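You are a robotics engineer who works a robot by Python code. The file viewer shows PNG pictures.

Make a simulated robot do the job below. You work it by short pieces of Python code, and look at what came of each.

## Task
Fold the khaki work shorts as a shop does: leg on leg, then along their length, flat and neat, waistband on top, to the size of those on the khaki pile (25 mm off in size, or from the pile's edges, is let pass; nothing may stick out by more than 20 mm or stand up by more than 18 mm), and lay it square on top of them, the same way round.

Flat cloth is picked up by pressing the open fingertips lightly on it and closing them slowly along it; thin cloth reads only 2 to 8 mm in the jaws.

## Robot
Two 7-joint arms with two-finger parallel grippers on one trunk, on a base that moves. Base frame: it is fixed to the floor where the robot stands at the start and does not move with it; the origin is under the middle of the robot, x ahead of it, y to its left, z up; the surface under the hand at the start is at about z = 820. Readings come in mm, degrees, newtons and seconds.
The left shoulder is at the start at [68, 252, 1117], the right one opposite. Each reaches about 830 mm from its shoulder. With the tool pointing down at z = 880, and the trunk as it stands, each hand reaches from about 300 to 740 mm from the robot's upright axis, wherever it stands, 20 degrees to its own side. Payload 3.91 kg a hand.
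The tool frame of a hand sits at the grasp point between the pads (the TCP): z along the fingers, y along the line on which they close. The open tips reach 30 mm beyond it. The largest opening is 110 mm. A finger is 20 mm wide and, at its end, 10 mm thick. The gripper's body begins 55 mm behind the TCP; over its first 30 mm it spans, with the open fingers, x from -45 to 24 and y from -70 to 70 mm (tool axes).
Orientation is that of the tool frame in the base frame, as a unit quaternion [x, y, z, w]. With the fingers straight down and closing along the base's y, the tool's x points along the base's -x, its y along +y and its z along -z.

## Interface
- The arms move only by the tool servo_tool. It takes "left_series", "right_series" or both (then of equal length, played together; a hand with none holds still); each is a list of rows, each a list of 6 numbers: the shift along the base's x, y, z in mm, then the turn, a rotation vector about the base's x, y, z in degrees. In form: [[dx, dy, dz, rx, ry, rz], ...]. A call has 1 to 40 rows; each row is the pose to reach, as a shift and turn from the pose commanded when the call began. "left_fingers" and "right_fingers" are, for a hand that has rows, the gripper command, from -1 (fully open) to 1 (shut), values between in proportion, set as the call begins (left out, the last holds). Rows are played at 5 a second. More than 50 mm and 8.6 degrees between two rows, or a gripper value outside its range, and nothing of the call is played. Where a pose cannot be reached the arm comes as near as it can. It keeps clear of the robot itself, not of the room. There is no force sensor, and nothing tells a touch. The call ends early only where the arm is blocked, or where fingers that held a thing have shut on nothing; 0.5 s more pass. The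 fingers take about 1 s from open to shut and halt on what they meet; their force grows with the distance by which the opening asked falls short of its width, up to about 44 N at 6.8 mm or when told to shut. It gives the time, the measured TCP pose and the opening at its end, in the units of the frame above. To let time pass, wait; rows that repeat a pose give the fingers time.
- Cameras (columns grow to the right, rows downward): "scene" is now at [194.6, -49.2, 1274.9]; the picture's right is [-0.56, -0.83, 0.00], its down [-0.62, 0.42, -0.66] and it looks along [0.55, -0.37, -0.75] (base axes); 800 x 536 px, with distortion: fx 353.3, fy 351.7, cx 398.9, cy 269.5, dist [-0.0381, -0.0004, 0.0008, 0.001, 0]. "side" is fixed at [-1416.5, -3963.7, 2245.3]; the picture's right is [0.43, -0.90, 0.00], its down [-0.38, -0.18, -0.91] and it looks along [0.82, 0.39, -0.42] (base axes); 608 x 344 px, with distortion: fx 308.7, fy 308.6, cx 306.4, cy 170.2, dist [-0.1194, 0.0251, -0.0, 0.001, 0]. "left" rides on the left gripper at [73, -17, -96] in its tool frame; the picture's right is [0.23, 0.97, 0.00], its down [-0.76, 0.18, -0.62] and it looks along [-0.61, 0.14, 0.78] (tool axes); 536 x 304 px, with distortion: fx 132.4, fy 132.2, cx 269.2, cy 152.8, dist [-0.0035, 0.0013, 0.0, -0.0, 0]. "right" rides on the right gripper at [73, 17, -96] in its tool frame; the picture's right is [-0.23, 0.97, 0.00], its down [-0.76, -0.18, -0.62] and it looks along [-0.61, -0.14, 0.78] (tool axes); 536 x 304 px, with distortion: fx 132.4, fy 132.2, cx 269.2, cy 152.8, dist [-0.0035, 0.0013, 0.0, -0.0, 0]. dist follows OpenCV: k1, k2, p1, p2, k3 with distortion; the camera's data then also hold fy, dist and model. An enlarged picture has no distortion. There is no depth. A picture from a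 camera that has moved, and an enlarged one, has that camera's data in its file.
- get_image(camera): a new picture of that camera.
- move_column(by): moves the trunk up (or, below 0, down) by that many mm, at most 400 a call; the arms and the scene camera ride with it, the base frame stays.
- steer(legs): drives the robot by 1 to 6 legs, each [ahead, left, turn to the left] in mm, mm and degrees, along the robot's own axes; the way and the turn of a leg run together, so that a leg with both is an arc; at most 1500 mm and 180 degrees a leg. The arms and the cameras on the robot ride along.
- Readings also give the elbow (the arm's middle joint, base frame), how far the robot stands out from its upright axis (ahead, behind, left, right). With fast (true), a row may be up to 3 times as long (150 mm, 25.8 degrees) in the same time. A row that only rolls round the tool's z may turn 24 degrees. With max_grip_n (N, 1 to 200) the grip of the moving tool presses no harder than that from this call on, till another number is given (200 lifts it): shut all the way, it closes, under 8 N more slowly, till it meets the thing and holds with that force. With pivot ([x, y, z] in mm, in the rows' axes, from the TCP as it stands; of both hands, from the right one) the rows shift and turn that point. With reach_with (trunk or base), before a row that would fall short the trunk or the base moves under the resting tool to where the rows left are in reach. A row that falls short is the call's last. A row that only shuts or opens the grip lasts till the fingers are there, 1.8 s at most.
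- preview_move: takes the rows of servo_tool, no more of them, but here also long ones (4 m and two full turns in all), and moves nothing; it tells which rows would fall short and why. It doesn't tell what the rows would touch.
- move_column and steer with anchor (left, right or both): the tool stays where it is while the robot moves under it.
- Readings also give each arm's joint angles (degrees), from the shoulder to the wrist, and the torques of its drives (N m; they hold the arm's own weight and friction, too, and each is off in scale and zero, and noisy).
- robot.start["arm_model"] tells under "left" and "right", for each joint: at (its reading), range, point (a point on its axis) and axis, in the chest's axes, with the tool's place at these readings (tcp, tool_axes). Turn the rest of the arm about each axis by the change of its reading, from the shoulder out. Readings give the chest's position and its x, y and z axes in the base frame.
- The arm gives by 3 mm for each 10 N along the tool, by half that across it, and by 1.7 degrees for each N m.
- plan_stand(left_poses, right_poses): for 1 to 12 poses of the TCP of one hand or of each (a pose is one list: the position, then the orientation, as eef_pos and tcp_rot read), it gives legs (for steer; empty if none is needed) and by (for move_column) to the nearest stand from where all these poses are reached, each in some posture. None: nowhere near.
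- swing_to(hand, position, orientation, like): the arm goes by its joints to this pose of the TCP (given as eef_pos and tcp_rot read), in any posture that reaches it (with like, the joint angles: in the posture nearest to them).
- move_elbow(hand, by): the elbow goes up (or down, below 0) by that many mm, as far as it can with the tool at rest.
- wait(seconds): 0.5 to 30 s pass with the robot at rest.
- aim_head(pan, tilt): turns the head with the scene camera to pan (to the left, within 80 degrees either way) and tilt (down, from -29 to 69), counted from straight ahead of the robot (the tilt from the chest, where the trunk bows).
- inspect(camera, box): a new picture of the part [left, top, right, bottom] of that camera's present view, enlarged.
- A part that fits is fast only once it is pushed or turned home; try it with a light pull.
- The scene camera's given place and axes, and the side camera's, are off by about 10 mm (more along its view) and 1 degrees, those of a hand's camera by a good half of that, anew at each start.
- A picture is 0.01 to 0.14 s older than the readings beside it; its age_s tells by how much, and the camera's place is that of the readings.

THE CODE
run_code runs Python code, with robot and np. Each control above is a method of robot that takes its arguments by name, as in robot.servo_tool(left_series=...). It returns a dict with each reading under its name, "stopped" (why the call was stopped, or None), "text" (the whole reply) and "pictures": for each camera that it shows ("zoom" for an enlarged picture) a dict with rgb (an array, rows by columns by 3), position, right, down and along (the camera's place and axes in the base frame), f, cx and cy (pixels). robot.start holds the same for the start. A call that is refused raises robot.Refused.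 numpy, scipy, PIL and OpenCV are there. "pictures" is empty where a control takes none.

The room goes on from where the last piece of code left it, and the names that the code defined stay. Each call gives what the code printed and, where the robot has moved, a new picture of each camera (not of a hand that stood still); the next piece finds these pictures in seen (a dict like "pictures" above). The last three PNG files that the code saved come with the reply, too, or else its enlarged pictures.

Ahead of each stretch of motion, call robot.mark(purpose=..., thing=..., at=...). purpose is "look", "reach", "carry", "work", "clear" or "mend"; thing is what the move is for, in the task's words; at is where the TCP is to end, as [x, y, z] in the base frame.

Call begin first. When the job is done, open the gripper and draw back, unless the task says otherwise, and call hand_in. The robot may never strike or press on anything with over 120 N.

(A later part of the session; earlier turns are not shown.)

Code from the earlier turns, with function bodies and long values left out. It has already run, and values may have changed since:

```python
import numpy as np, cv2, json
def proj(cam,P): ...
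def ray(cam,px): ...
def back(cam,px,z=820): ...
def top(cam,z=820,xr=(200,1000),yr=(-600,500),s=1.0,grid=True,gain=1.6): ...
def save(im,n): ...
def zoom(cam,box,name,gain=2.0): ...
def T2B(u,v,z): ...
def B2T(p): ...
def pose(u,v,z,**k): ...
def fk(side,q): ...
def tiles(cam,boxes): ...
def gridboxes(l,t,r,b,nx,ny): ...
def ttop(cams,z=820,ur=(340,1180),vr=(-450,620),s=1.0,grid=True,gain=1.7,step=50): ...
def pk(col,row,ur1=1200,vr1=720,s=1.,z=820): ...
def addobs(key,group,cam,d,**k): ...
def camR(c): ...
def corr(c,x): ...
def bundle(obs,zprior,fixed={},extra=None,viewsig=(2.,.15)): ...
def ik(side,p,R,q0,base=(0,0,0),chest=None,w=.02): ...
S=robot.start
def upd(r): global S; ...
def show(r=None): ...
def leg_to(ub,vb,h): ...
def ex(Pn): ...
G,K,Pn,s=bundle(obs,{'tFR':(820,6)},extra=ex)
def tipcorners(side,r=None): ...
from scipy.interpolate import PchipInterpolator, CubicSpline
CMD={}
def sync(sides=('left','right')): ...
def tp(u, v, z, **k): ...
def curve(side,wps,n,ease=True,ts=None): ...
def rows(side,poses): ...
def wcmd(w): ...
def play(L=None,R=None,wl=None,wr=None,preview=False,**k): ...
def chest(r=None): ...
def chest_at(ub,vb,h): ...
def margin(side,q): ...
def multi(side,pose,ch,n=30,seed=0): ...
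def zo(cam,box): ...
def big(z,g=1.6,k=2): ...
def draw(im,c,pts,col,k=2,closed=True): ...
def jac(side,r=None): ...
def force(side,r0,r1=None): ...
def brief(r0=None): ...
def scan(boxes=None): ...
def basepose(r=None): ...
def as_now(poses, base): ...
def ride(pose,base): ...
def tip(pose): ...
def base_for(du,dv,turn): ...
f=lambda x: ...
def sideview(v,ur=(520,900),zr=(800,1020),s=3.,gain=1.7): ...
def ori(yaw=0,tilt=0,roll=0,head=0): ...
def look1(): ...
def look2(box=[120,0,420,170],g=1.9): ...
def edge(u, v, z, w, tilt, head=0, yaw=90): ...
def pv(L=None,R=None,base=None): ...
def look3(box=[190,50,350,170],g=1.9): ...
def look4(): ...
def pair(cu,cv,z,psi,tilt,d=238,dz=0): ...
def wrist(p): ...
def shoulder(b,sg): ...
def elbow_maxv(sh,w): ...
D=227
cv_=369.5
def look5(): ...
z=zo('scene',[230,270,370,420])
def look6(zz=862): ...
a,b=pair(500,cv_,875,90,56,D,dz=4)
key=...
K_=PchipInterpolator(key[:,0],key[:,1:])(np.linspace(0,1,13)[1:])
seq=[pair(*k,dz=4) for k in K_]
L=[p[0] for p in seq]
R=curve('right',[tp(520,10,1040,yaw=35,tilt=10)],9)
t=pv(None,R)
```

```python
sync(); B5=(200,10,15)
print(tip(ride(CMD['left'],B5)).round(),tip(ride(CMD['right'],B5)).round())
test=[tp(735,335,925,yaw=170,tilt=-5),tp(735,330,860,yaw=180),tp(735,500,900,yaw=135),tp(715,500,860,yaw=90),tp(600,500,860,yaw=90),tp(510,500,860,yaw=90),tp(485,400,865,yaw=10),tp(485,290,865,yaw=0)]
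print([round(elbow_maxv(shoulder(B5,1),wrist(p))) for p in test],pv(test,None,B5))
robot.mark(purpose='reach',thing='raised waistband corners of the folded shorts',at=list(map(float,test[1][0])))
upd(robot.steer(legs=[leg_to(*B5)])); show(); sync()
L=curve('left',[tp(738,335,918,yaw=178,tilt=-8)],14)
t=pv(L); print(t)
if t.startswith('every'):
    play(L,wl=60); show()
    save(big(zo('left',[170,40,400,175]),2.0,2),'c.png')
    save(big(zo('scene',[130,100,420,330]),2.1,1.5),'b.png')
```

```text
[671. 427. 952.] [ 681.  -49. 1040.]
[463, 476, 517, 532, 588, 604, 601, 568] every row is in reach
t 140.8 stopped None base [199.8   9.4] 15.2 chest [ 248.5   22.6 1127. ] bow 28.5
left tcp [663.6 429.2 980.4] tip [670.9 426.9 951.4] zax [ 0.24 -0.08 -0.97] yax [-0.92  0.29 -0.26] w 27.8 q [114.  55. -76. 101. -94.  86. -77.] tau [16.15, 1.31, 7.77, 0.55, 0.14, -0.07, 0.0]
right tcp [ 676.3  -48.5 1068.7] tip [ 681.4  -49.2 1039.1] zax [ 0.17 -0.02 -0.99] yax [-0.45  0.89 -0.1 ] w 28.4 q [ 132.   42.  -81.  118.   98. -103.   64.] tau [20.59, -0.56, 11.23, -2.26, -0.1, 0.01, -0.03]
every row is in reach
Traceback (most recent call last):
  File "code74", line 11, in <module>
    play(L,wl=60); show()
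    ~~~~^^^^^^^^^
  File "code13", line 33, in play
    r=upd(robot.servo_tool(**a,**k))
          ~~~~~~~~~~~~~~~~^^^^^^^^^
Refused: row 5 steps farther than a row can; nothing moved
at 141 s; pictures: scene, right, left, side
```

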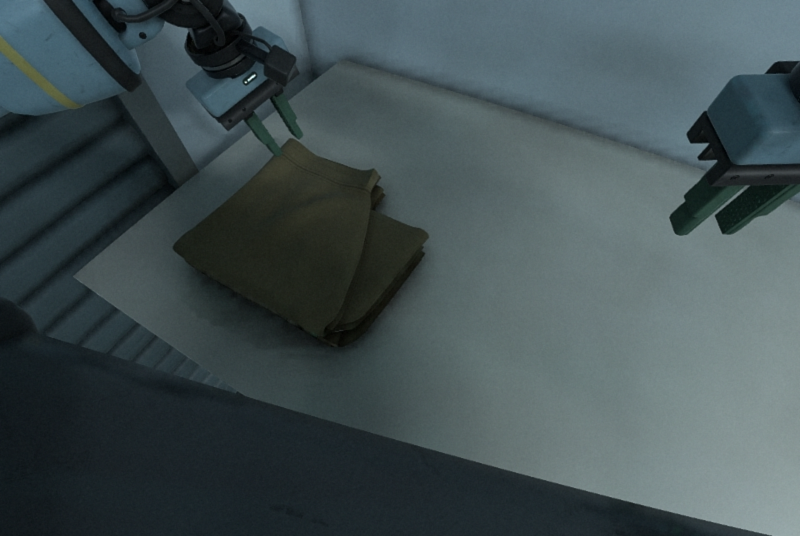

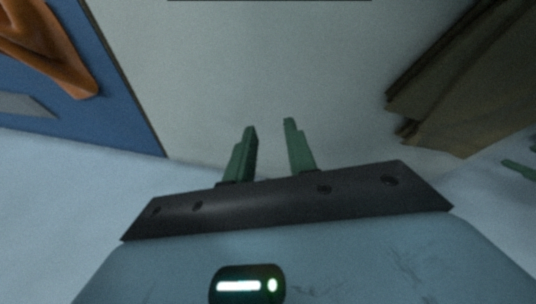

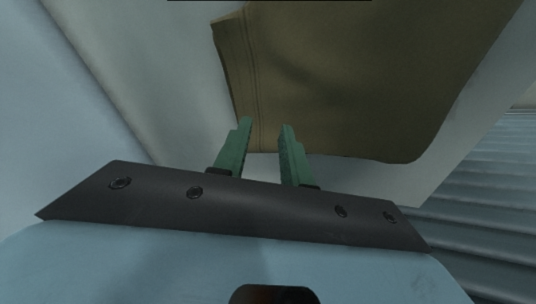

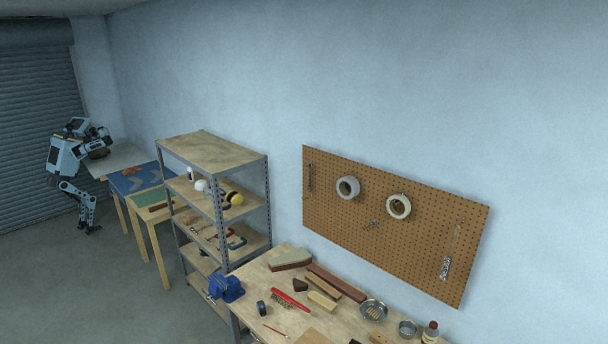

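```python
import inspect as _i
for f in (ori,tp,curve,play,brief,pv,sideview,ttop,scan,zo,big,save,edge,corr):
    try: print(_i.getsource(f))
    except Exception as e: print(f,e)
show()
z=zo('scene',[160,125,440,360]); save(big(z,1.3,1),'a')
```

```text
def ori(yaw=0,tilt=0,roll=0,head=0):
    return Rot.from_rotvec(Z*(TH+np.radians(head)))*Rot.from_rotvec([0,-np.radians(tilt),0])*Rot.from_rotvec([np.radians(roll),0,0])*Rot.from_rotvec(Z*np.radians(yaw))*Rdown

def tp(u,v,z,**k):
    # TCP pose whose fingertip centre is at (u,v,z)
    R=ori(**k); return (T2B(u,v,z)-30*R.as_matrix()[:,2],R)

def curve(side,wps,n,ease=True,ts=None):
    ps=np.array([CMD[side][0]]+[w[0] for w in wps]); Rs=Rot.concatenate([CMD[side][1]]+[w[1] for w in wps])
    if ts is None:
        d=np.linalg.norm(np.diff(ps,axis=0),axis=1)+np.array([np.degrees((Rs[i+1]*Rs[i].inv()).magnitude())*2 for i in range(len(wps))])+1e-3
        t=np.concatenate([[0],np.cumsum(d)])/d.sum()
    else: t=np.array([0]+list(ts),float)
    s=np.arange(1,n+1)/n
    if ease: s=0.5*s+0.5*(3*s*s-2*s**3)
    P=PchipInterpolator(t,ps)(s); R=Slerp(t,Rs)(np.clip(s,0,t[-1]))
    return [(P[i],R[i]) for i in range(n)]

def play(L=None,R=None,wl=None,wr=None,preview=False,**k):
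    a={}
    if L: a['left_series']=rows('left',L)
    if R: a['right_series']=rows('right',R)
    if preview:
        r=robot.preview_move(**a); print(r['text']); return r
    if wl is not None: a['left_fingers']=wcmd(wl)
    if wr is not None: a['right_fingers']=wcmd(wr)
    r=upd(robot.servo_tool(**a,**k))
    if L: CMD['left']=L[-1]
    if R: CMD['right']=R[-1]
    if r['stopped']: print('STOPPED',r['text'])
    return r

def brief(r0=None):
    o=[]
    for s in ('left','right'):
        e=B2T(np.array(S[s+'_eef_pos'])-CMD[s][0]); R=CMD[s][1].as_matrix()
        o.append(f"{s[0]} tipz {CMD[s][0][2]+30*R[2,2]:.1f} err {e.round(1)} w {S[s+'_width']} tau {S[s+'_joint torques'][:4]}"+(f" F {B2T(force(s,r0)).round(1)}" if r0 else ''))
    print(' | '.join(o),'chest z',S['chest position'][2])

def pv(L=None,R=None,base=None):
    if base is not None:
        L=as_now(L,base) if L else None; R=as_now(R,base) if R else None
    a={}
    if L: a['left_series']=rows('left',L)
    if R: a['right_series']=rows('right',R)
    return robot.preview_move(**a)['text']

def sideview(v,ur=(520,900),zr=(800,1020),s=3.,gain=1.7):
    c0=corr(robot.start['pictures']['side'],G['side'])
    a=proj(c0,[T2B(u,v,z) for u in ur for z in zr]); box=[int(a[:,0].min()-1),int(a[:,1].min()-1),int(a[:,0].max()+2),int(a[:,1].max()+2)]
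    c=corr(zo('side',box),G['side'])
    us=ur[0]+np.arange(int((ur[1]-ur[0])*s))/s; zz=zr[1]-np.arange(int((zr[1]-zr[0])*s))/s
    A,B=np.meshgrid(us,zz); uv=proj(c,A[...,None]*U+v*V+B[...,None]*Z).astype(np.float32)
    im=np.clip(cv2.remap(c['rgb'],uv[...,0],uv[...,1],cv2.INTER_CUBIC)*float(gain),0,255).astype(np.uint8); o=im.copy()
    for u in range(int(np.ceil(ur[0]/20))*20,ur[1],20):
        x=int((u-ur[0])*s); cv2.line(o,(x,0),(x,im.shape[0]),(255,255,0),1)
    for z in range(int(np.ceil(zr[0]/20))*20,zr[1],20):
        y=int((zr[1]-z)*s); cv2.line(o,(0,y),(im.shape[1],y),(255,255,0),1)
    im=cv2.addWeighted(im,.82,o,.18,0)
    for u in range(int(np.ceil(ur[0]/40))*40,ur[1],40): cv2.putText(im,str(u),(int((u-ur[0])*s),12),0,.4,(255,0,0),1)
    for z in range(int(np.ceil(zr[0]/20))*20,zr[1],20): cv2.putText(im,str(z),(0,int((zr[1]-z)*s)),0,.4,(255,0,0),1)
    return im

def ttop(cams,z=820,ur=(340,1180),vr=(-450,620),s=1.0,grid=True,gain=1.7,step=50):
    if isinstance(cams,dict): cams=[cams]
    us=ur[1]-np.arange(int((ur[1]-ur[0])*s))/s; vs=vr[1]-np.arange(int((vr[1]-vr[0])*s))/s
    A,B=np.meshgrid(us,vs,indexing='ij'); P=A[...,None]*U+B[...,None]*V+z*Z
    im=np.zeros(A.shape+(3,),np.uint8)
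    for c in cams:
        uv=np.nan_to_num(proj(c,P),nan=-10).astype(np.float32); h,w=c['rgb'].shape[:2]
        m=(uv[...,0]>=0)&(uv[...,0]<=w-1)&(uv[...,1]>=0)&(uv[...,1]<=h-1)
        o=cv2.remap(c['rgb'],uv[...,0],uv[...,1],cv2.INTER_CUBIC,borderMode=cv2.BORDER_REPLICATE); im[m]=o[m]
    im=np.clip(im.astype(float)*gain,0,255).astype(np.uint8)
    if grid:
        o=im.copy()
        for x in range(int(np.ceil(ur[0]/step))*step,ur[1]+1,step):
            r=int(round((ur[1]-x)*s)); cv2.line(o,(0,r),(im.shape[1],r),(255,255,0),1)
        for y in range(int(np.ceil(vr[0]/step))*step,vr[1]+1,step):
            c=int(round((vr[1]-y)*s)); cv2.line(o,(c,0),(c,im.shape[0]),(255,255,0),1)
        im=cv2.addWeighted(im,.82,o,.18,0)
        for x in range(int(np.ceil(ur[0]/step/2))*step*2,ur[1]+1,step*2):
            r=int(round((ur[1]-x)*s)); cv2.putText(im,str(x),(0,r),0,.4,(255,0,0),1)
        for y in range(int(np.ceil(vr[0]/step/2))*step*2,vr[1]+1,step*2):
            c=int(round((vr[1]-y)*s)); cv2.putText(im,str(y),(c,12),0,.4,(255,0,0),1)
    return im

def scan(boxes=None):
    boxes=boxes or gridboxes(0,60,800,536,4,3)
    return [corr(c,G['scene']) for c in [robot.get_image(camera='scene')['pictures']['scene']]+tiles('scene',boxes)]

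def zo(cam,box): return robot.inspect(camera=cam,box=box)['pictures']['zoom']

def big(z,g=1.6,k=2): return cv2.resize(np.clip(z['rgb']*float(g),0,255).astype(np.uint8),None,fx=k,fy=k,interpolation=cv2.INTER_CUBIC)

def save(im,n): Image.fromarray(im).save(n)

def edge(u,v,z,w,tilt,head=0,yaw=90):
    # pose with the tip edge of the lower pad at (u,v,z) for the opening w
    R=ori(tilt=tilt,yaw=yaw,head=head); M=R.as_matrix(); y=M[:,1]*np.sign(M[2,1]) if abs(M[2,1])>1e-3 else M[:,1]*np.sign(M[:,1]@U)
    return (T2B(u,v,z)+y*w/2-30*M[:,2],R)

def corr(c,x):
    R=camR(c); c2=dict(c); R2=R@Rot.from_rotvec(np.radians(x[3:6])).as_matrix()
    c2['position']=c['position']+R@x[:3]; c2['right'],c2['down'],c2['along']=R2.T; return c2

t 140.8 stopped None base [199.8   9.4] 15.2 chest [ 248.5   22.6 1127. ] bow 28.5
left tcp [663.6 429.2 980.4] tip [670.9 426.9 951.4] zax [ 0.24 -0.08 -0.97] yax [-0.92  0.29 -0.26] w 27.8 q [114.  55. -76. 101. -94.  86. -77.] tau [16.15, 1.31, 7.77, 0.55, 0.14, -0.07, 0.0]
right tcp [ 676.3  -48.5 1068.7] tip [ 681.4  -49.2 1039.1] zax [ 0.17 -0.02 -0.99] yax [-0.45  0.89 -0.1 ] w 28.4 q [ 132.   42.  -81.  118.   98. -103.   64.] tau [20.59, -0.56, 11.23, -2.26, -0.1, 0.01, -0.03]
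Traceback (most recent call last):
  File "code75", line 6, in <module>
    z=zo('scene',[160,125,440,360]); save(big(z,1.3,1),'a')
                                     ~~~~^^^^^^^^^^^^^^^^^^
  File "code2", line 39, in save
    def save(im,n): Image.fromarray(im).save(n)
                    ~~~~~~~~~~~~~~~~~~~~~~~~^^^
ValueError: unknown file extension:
at 141 s; pictures: 533_zoom.png
```

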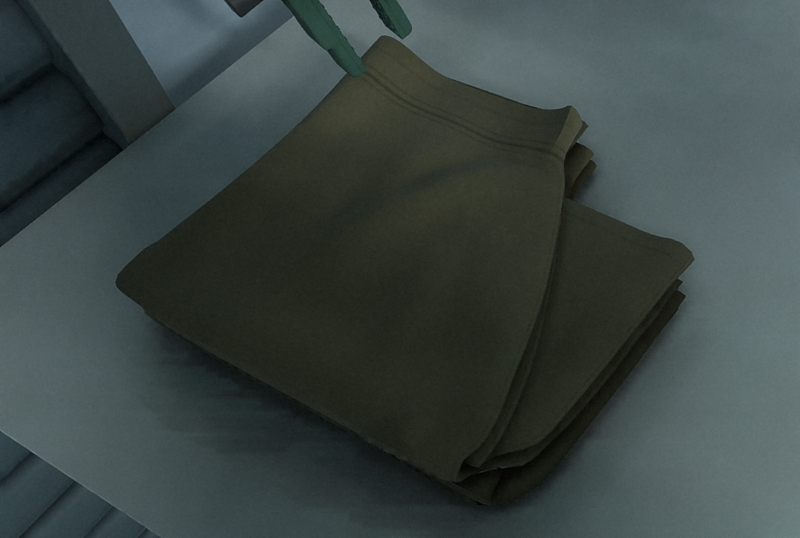

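```python
save(sideview(280,ur=(420,820),zr=(800,970),s=3),'a.png')
z=zo('scene',[325,140,395,215]); save(big(z,1.9,1),'b.png')
l=robot.get_image(camera='left')['pictures']['left']; save(big(l,1.5,2),'c.png')
```

```text
at 141 s; pictures: a.png, b.png, c.png
```

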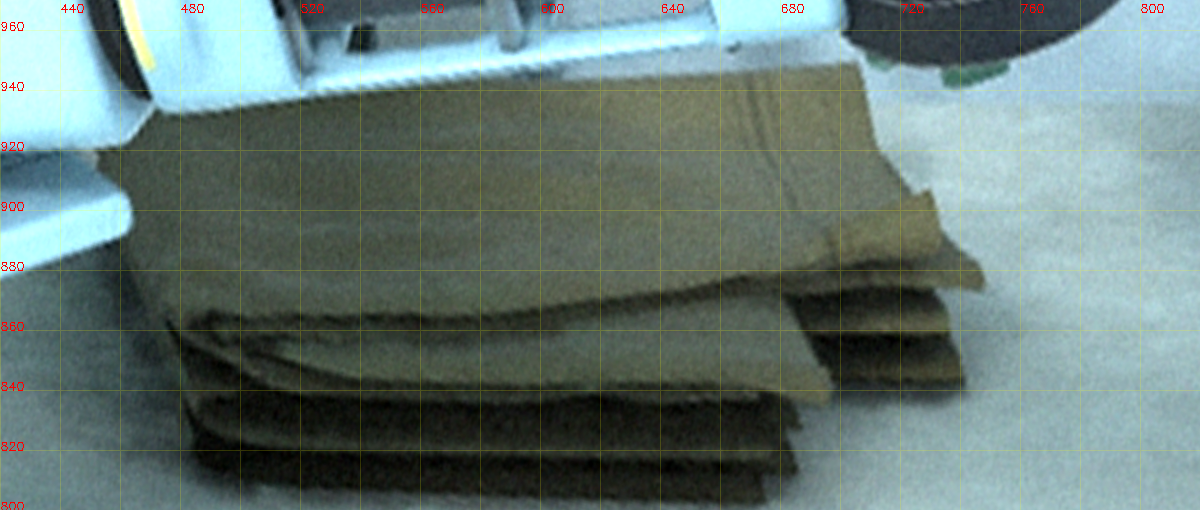

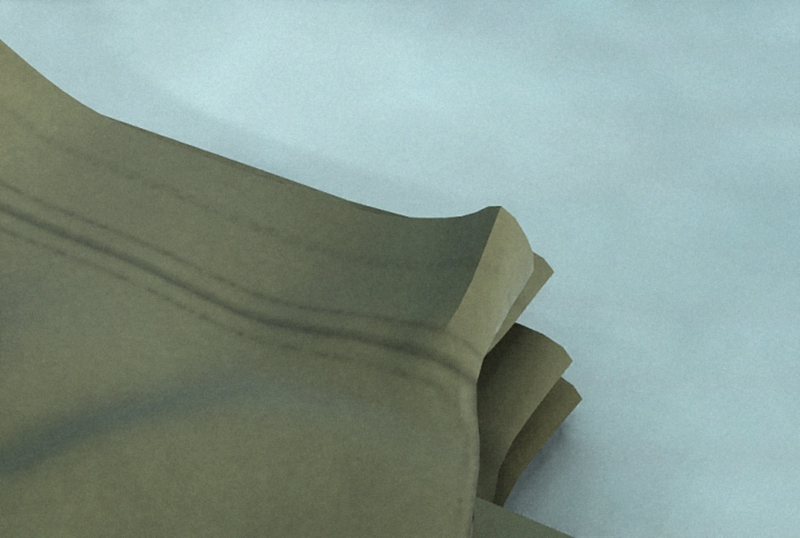

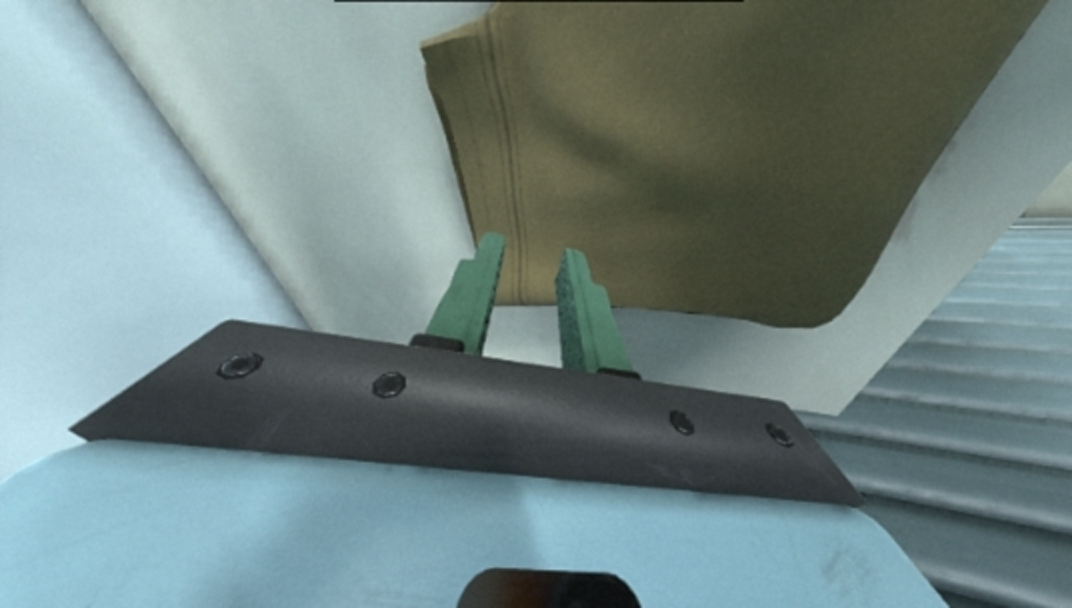

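```python
L=curve('left',[tp(738,335,918,yaw=178,tilt=-8)],18)
print(pv(L))
print([round(np.degrees((L[i+1][1]*L[i][1].inv()).magnitude()),1) for i in range(len(L)-1)])
robot.mark(purpose='reach',thing='raised waistband corner of the khaki work shorts',at=[float(x) for x in L[-1][0]])
play(L); show(); print(B2T(np.array(S['left_elbow'])) if 'left_elbow' in S else [k for k in S])
l=robot.get_image(camera='left')['pictures']['left']; save(big(l,1.5,2),'c.png')
```

```text
every row is in reach
[np.float64(4.3), np.float64(5.1), np.float64(5.8), np.float64(6.3), np.float64(6.8), np.float64(7.1), np.float64(7.3), np.float64(7.4), np.float64(7.4), np.float64(7.3), np.float64(7.1), np.float64(6.8), np.float64(6.3), np.float64(5.8), np.float64(5.1), np.float64(4.3), np.float64(3.5)]
t 144.9 stopped None base [200.2   9.5] 15.2 chest [ 248.1   22.7 1126.7] bow 28.5
left tcp [741.5 335.1 947.7] tip [737.4 335.  918. ] zax [-0.14 -0.   -0.99] yax [-0.04 -1.    0.01] w 27.8 q [115.  22. -80.  65. -93. 104.  26.] tau [22.47, 0.7, 6.81, 1.4, 0.24, 0.41, 0.02]
right tcp [ 675.9  -48.4 1069.1] tip [ 681.   -49.1 1039.5] zax [ 0.17 -0.02 -0.99] yax [-0.45  0.89 -0.1 ] w 28.4 q [ 133.   42.  -81.  118.   98. -103.   64.] tau [20.64, -0.22, 11.45, -2.15, -0.08, 0.04, -0.05]
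[ 482.34217653  448.47188846 1104.1       ]
at 145 s; pictures: scene, left, side, c.png
```

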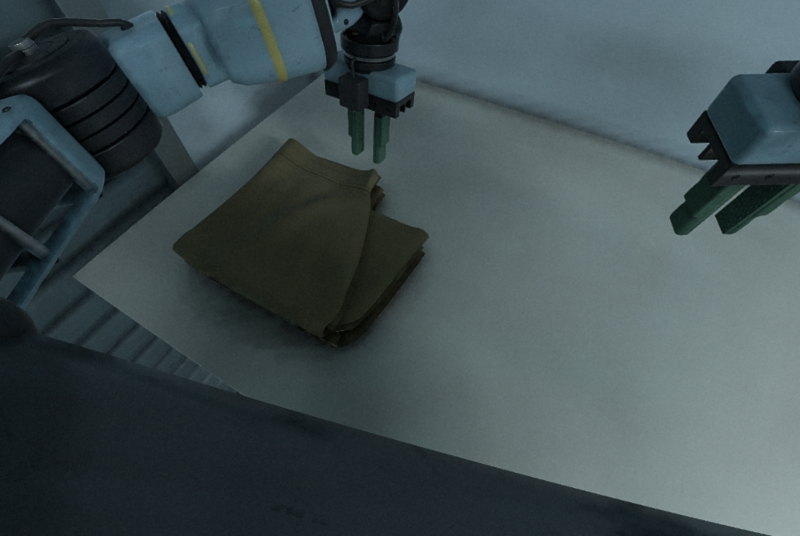

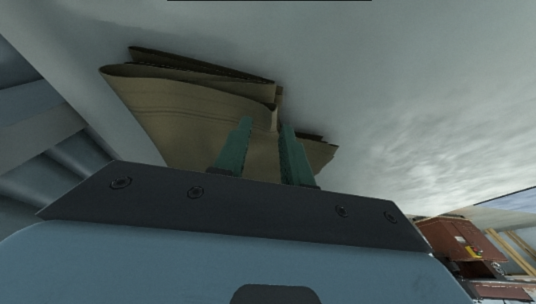

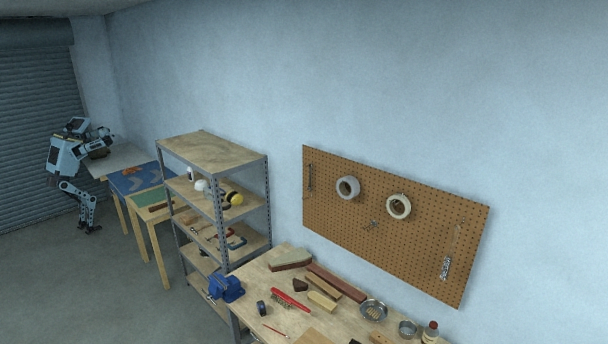

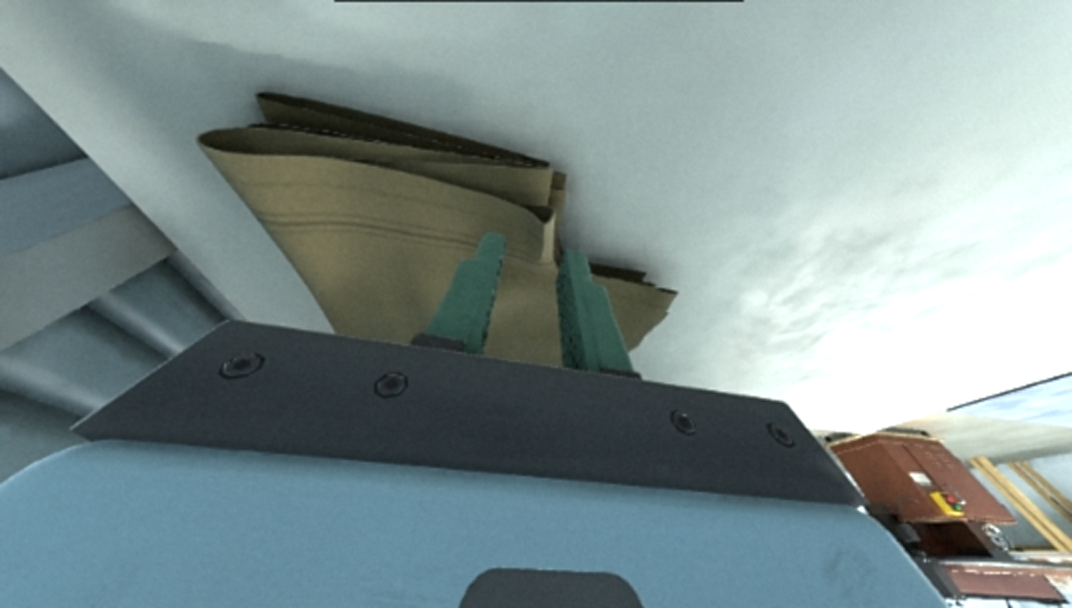

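```python
z=zo('left',[235,72,305,142]); save(big(z,1.7,1.6),'a.png')
z2=zo('left',[90,35,300,145]); save(big(z2,1.7,2),'b.png')
print(z['rgb'].shape,z2['rgb'].shape)
zs=zo('scene',[340,140,400,215]); save(big(zs,1.9,1.3),'c.png'); print(zs['rgb'].shape)
```

```text
(306, 536, 3) (306, 536, 3)
(538, 800, 3)
at 145 s; pictures: a.png, b.png, c.png
```

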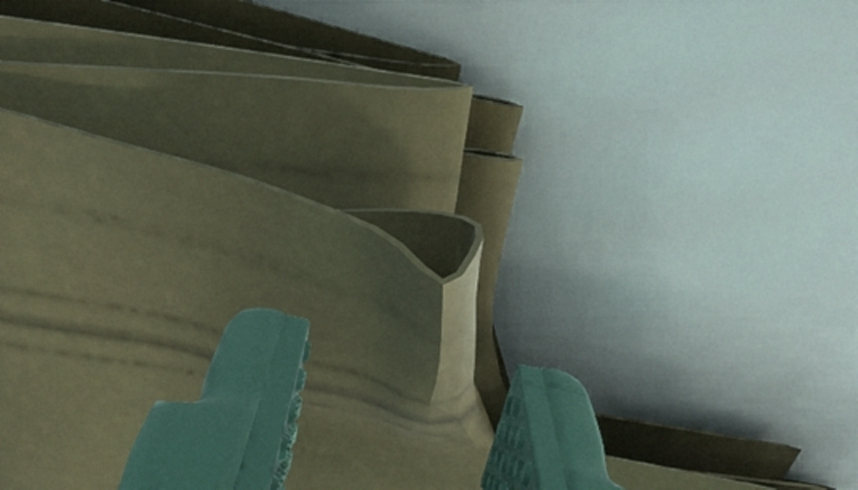

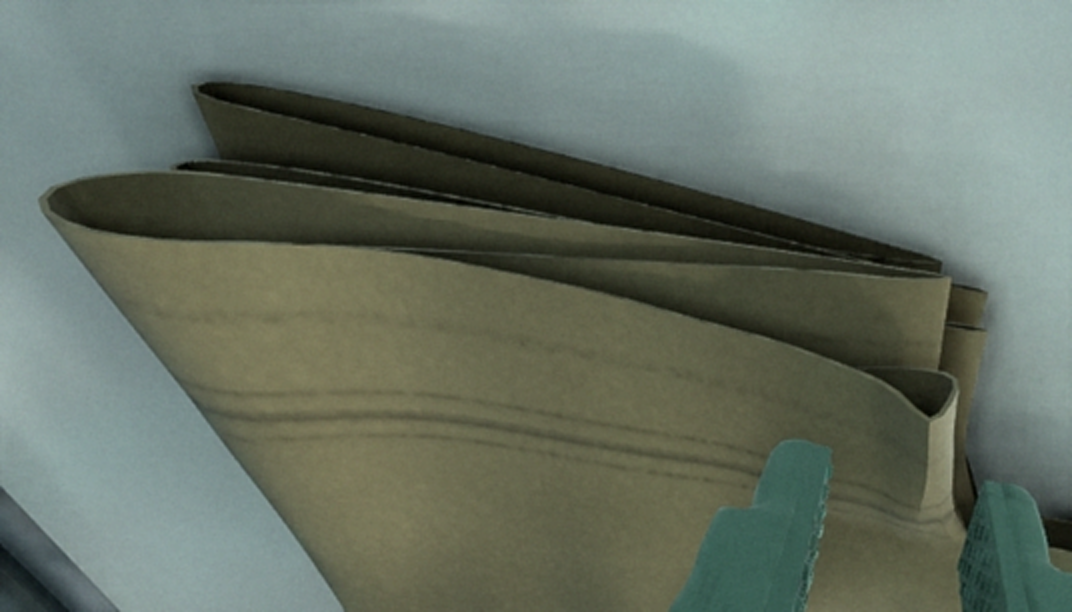

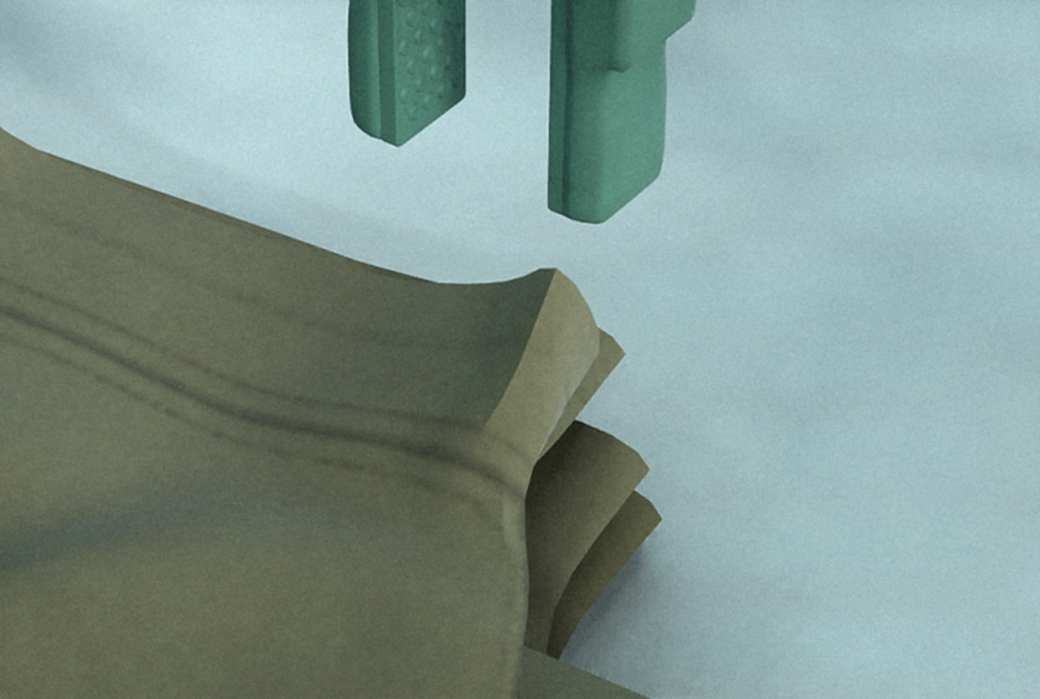

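```python
cl=corr(z,G['left']); cl2=corr(z2,G['left']); cs=corr(zs,G['scene'])
def ray(c,uv):
    d=np.array(c['along'])+(uv[0]-c['cx'])/c['f']*np.array(c['right'])+(uv[1]-c['cy'])/c['f']*np.array(c['down']); return np.array(c['position']),d/np.linalg.norm(d)
def tri2(obs):
    A=np.zeros((3,3));b=np.zeros(3);rs=[ray(c,uv) for c,uv in obs]
    for o,d in rs:
        M=np.eye(3)-np.outer(d,d);A+=M;b+=M@o
    p=np.linalg.solve(A,b); return B2T(p).round(1),[round(float(np.linalg.norm(np.cross(p-o,d))),1) for o,d in rs]
print('peak',tri2([(cl,(443/1.6,281/1.6)),(cs,(555/1.3,268/1.3))]))
print('corner',tri2([(cl,(481/1.6,232/1.6)),(cs,(598/1.3,328/1.3))]))
print('bottom leg corner',tri2([(cl,(471/1.6,87/1.6)),(cs,(624/1.3,353/1.3))]))
print('crease end',tri2([(cl,(435/1.6,400/1.6)),(cs,(486/1.3,428/1.3))]))
print('tip L',tri2([(cl,(308/1.6,320/1.6)),(cs,(399/1.3,146/1.3))]))
print('tip L far',tri2([(cl,(308/1.6,320/1.6)),(cs,(466/1.3,97/1.3))]))
```

```text
peak (array([743.9, 331.7, 885.2]), [0.3, 0.3])
corner (array([747.2, 325.7, 871.8]), [0.4, 0.4])
bottom leg corner (array([763.2, 331. , 851. ]), [0.4, 0.4])
crease end (array([713.2, 327.1, 875.4]), [0.2, 0.2])
tip L (array([740.6, 355.4, 902.6]), [3.4, 3.4])
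tip L far (array([748.2, 351. , 910.8]), [1.0, 1.0])
at 145 s; pictures: none, as the robot has not moved
```

```python
ray1=ray
def tri2(obs):
    A=np.zeros((3,3));b=np.zeros(3);rs=[ray1(c,uv) for c,uv in obs]
    for o,d in rs:
        M=np.eye(3)-np.outer(d,d);A+=M;b+=M@o
    p=np.linalg.solve(A,b); return B2T(p).round(1),[round(float(np.linalg.norm(np.cross(p-o,d))),1) for o,d in rs]
def ray(cam,px):
    px=np.atleast_2d(np.asarray(px,float))
    if 'dist' in cam:
        K=np.array([[cam['f'],0,cam['cx']],[0,cam.get('fy',cam['f']),cam['cy']],[0,0,1.]])
        n=cv2.undistortPoints(px.reshape(-1,1,2),K,np.array(cam['dist'],float)).reshape(-1,2)
    else: n=(px-[cam['cx'],cam['cy']])/cam['f']
    return np.array(cam['along'])+n[:,:1]*np.array(cam['right'])+n[:,1:]*np.array(cam['down'])
r0=dict(S)
L=curve('left',[tp(733,329,898,yaw=178,tilt=-3),tp(733,329,856,yaw=178,tilt=0)],9,ts=[.4,1])
print(pv(L))
robot.mark(purpose='work',thing='press the raised waistband corner of the khaki work shorts flat',at=[float(x) for x in L[-1][0]])
play(L,wl=0); brief(r0)
z=zo('left',[215,62,325,152]); save(big(z,1.7,1.8),'a.png')
zs=zo('scene',[330,130,410,225]); save(big(zs,1.9,1.3),'c.png')
save(sideview(280,ur=(420,820),zr=(800,970),s=3),'b.png')
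```

```text
every row is in reach
l tipz 856.0 err [ 0.2 -0.3  6. ] w 0.0 tau [15.23, 0.44, 4.21, 1.01] F [-2.2  1.2 13.1] | r tipz 1039.1 err [-1.4 -0.5  1.1] w 28.4 tau [19.95, -0.34, 11.15, -2.35] F [-0.9 -0.6  1.6] chest z 1126.8
at 147 s; pictures: scene, left, side, a.png, c.png, b.png
```

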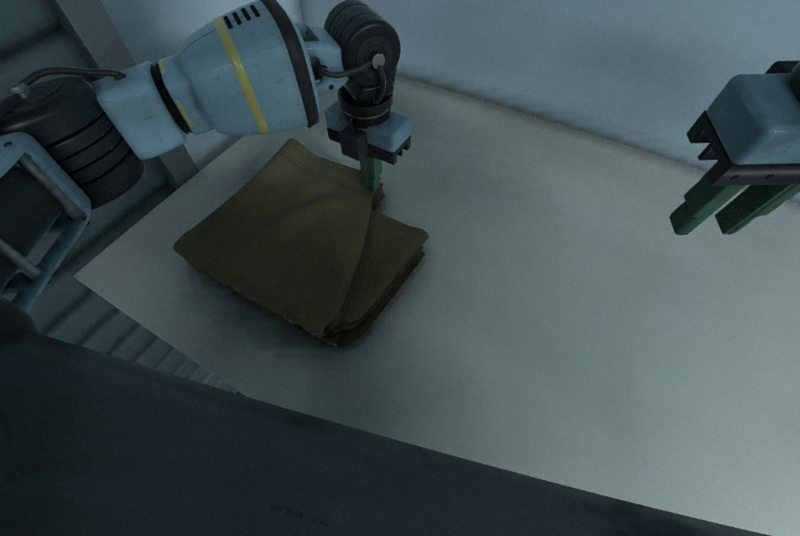

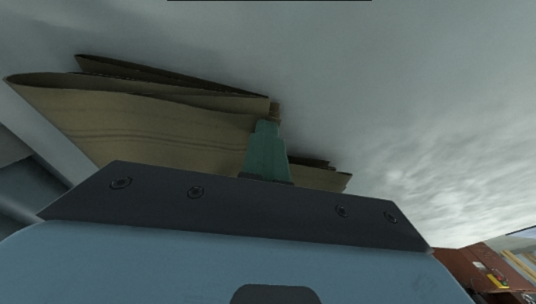

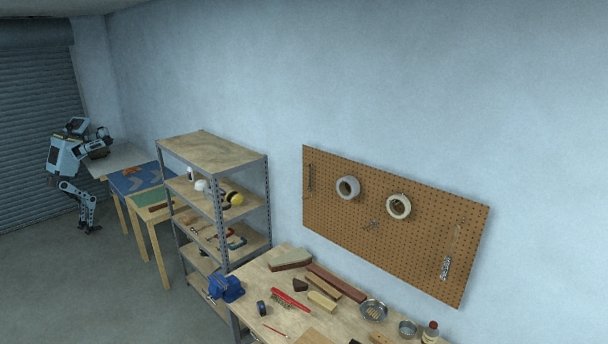

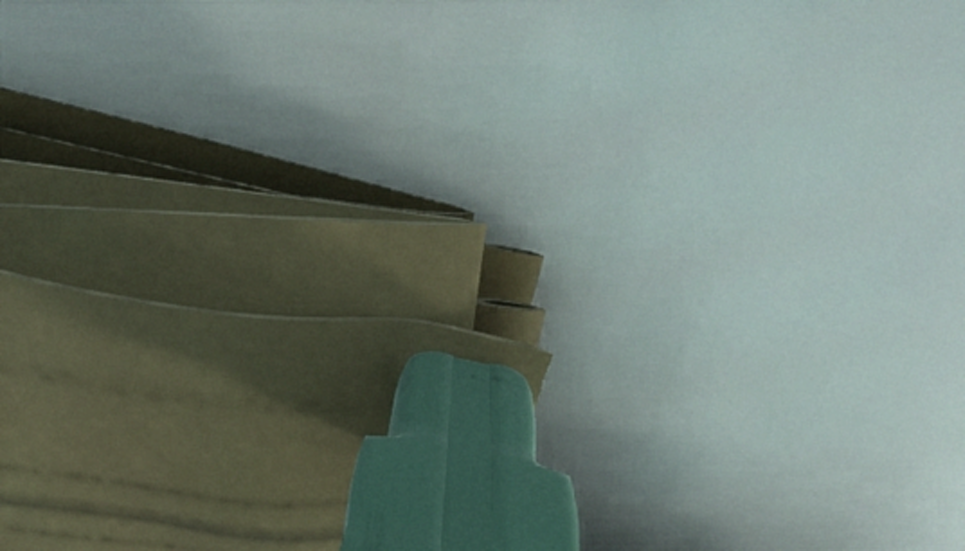

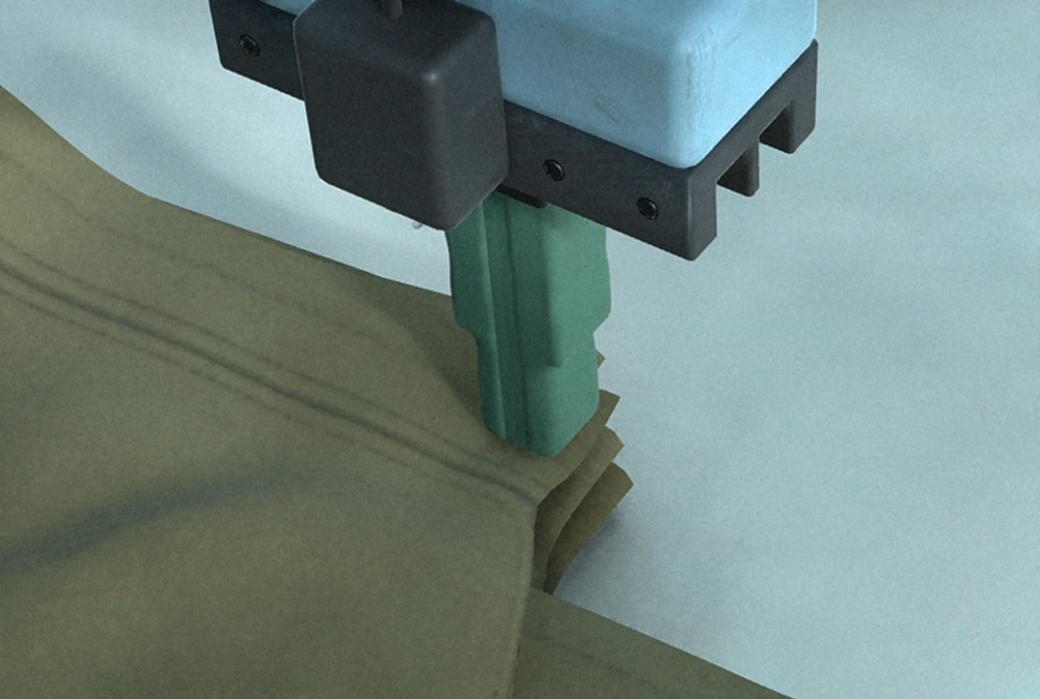

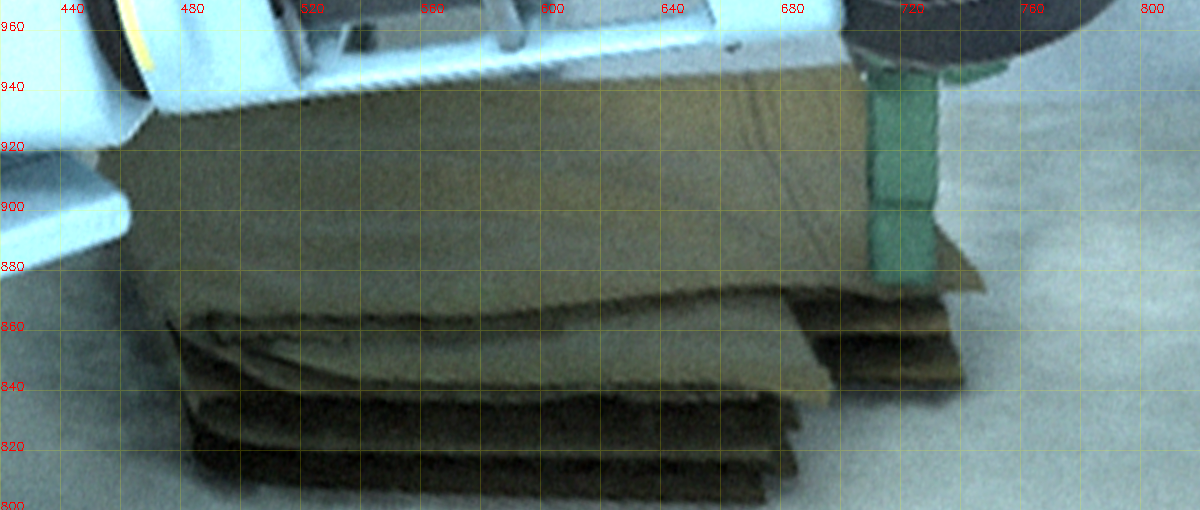

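```python
L=curve('left',[tp(733,329,868,yaw=178),tp(733,335,892,yaw=177),tp(735,420,908,yaw=168),tp(736,478,908,yaw=160)],12,ts=[.2,.38,.72,1])
print(pv(L)); print(max(elbow_maxv(shoulder(basepose(),1),wrist(p)) for p in L[-2:]) if False else '')
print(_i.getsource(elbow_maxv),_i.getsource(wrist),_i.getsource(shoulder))
```

```text
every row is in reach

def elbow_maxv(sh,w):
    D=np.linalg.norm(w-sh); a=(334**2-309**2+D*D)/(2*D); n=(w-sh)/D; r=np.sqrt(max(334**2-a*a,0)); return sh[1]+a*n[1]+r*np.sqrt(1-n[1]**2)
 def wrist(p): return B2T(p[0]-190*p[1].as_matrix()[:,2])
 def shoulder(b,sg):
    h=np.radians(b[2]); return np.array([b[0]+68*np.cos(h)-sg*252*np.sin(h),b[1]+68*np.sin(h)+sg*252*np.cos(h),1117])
at 147 s; pictures: scene, side
```

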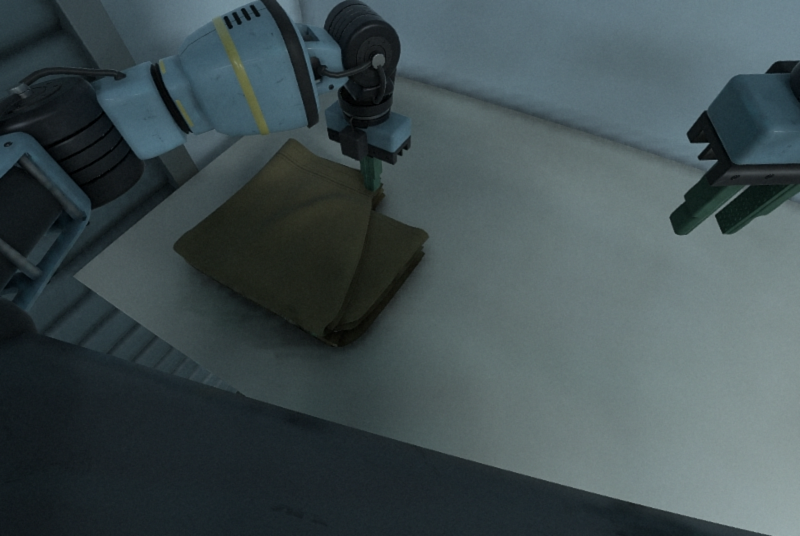

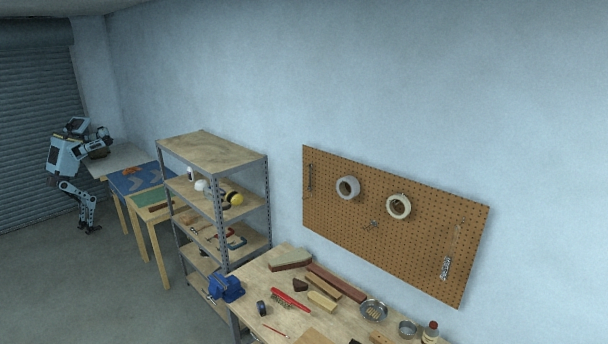

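```python
L=curve('left',[tp(733,329,868,yaw=178),tp(733,345,903,yaw=176)],5,ts=[.45,1])
robot.mark(purpose='clear',thing='waistband corner of the khaki work shorts',at=[float(x) for x in L[-1][0]])
play(L); brief(r0)
z=zo('left',[225,62,335,152]); save(big(z,1.7,1.8),'a.png')
zs=zo('scene',[330,130,410,225]); save(big(zs,1.9,1.3),'c.png')
save(sideview(280,ur=(420,820),zr=(800,970),s=3),'b.png')
```

```text
l tipz 903.0 err [0.1 0.3 0.8] w 0.0 tau [21.97, 0.33, 6.91, 1.35] F [-1.1  0.6  1. ] | r tipz 1039.1 err [-0.5 -0.2  0.5] w 28.4 tau [20.21, -0.52, 11.55, -2.11] F [-0.1 -0.9  0.7] chest z 1126.7
at 148 s; pictures: scene, left, side, a.png, c.png, b.png
```

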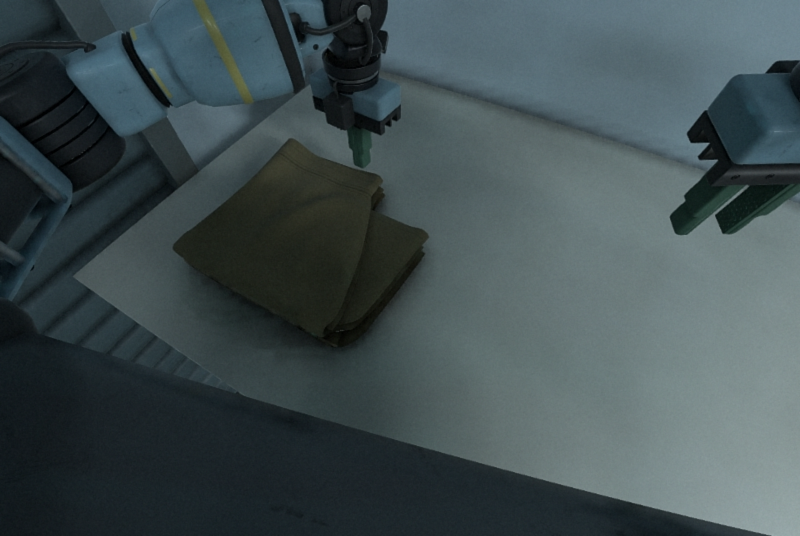

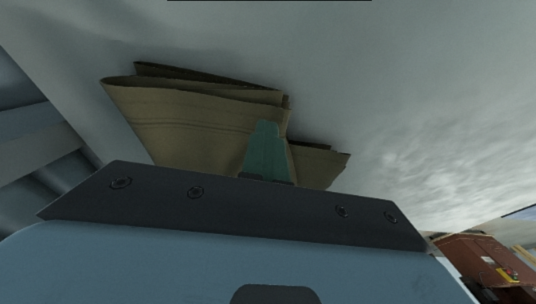

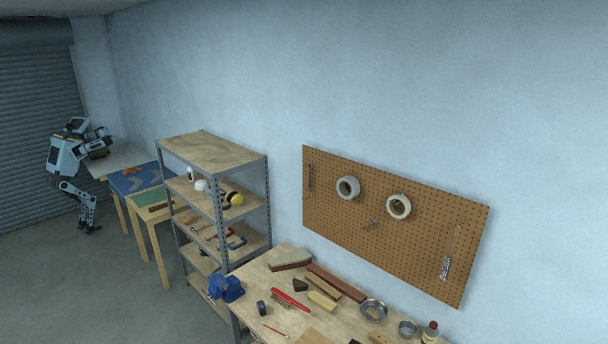

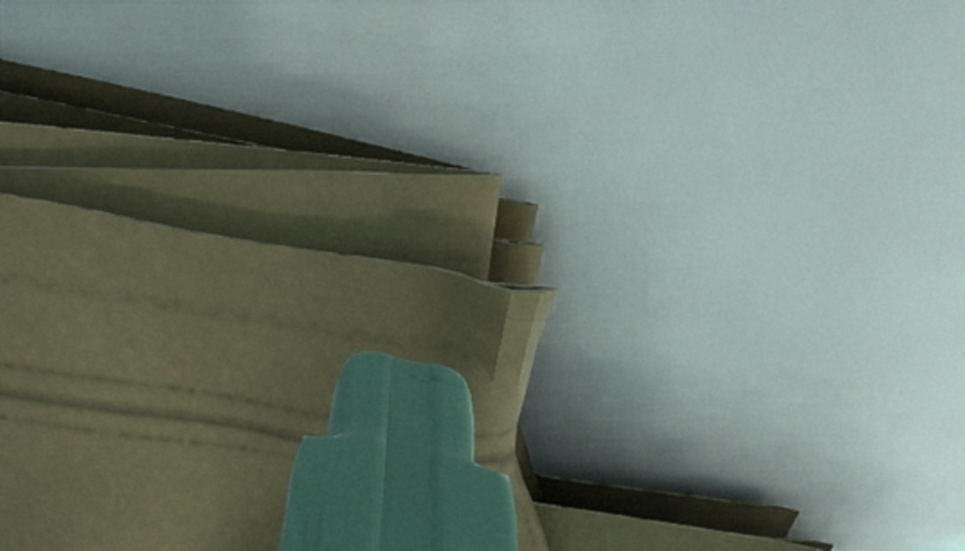

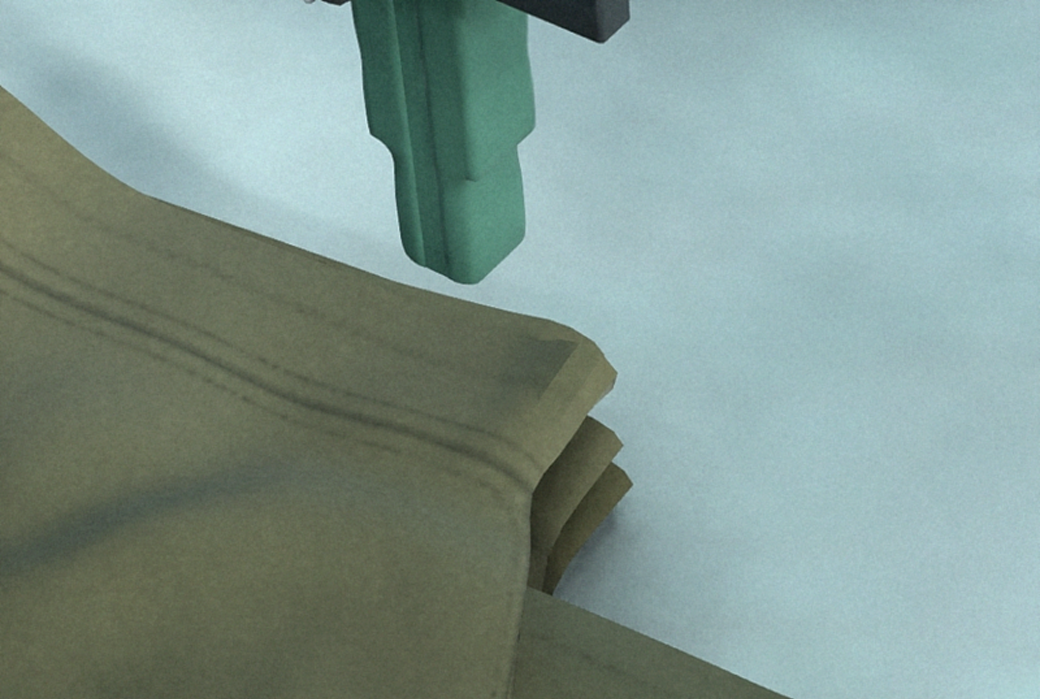

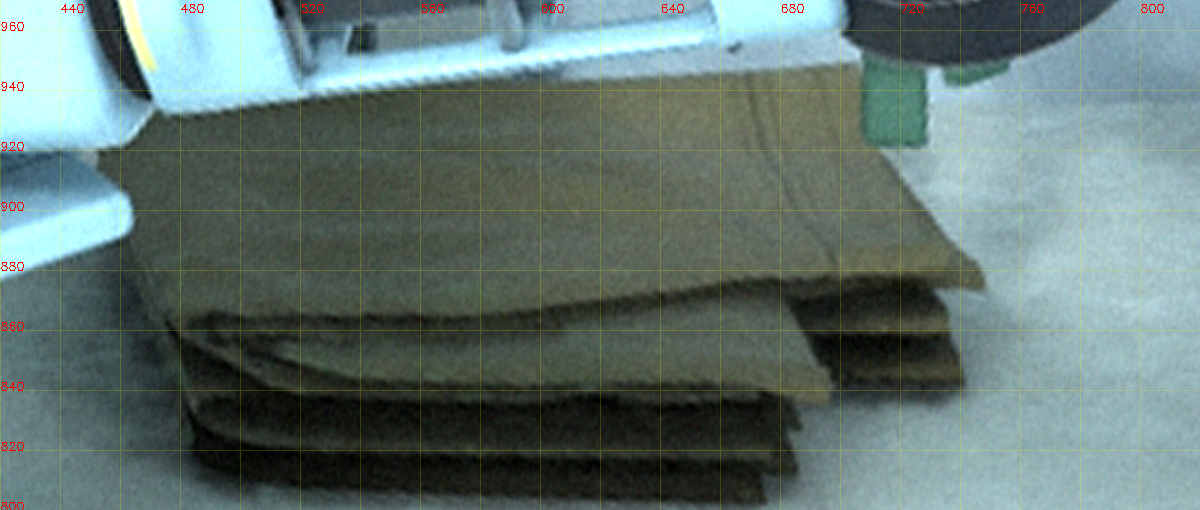

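```python
cl=corr(z,G['left']); cs=corr(zs,G['scene'])
print('peak',tri2([(cl,(510/1.8,289/1.8)),(cs,(578/1.3,342/1.3))]),'corner',tri2([(cl,(556/1.8,289/1.8)),(cs,(617/1.3,375/1.3))]))
z2=zo('left',[88,50,208,130]); save(big(z2,1.7,2),'a.png')
zs2=zo('scene',[260,125,340,185]); save(big(zs2,1.9,1.3),'b.png')
```

```text
peak (array([748.3, 327.5, 867.6]), [0.2, 0.2]) corner (array([748.1, 317.4, 862.4]), [0.4, 0.4])
at 148 s; pictures: a.png, b.png
```

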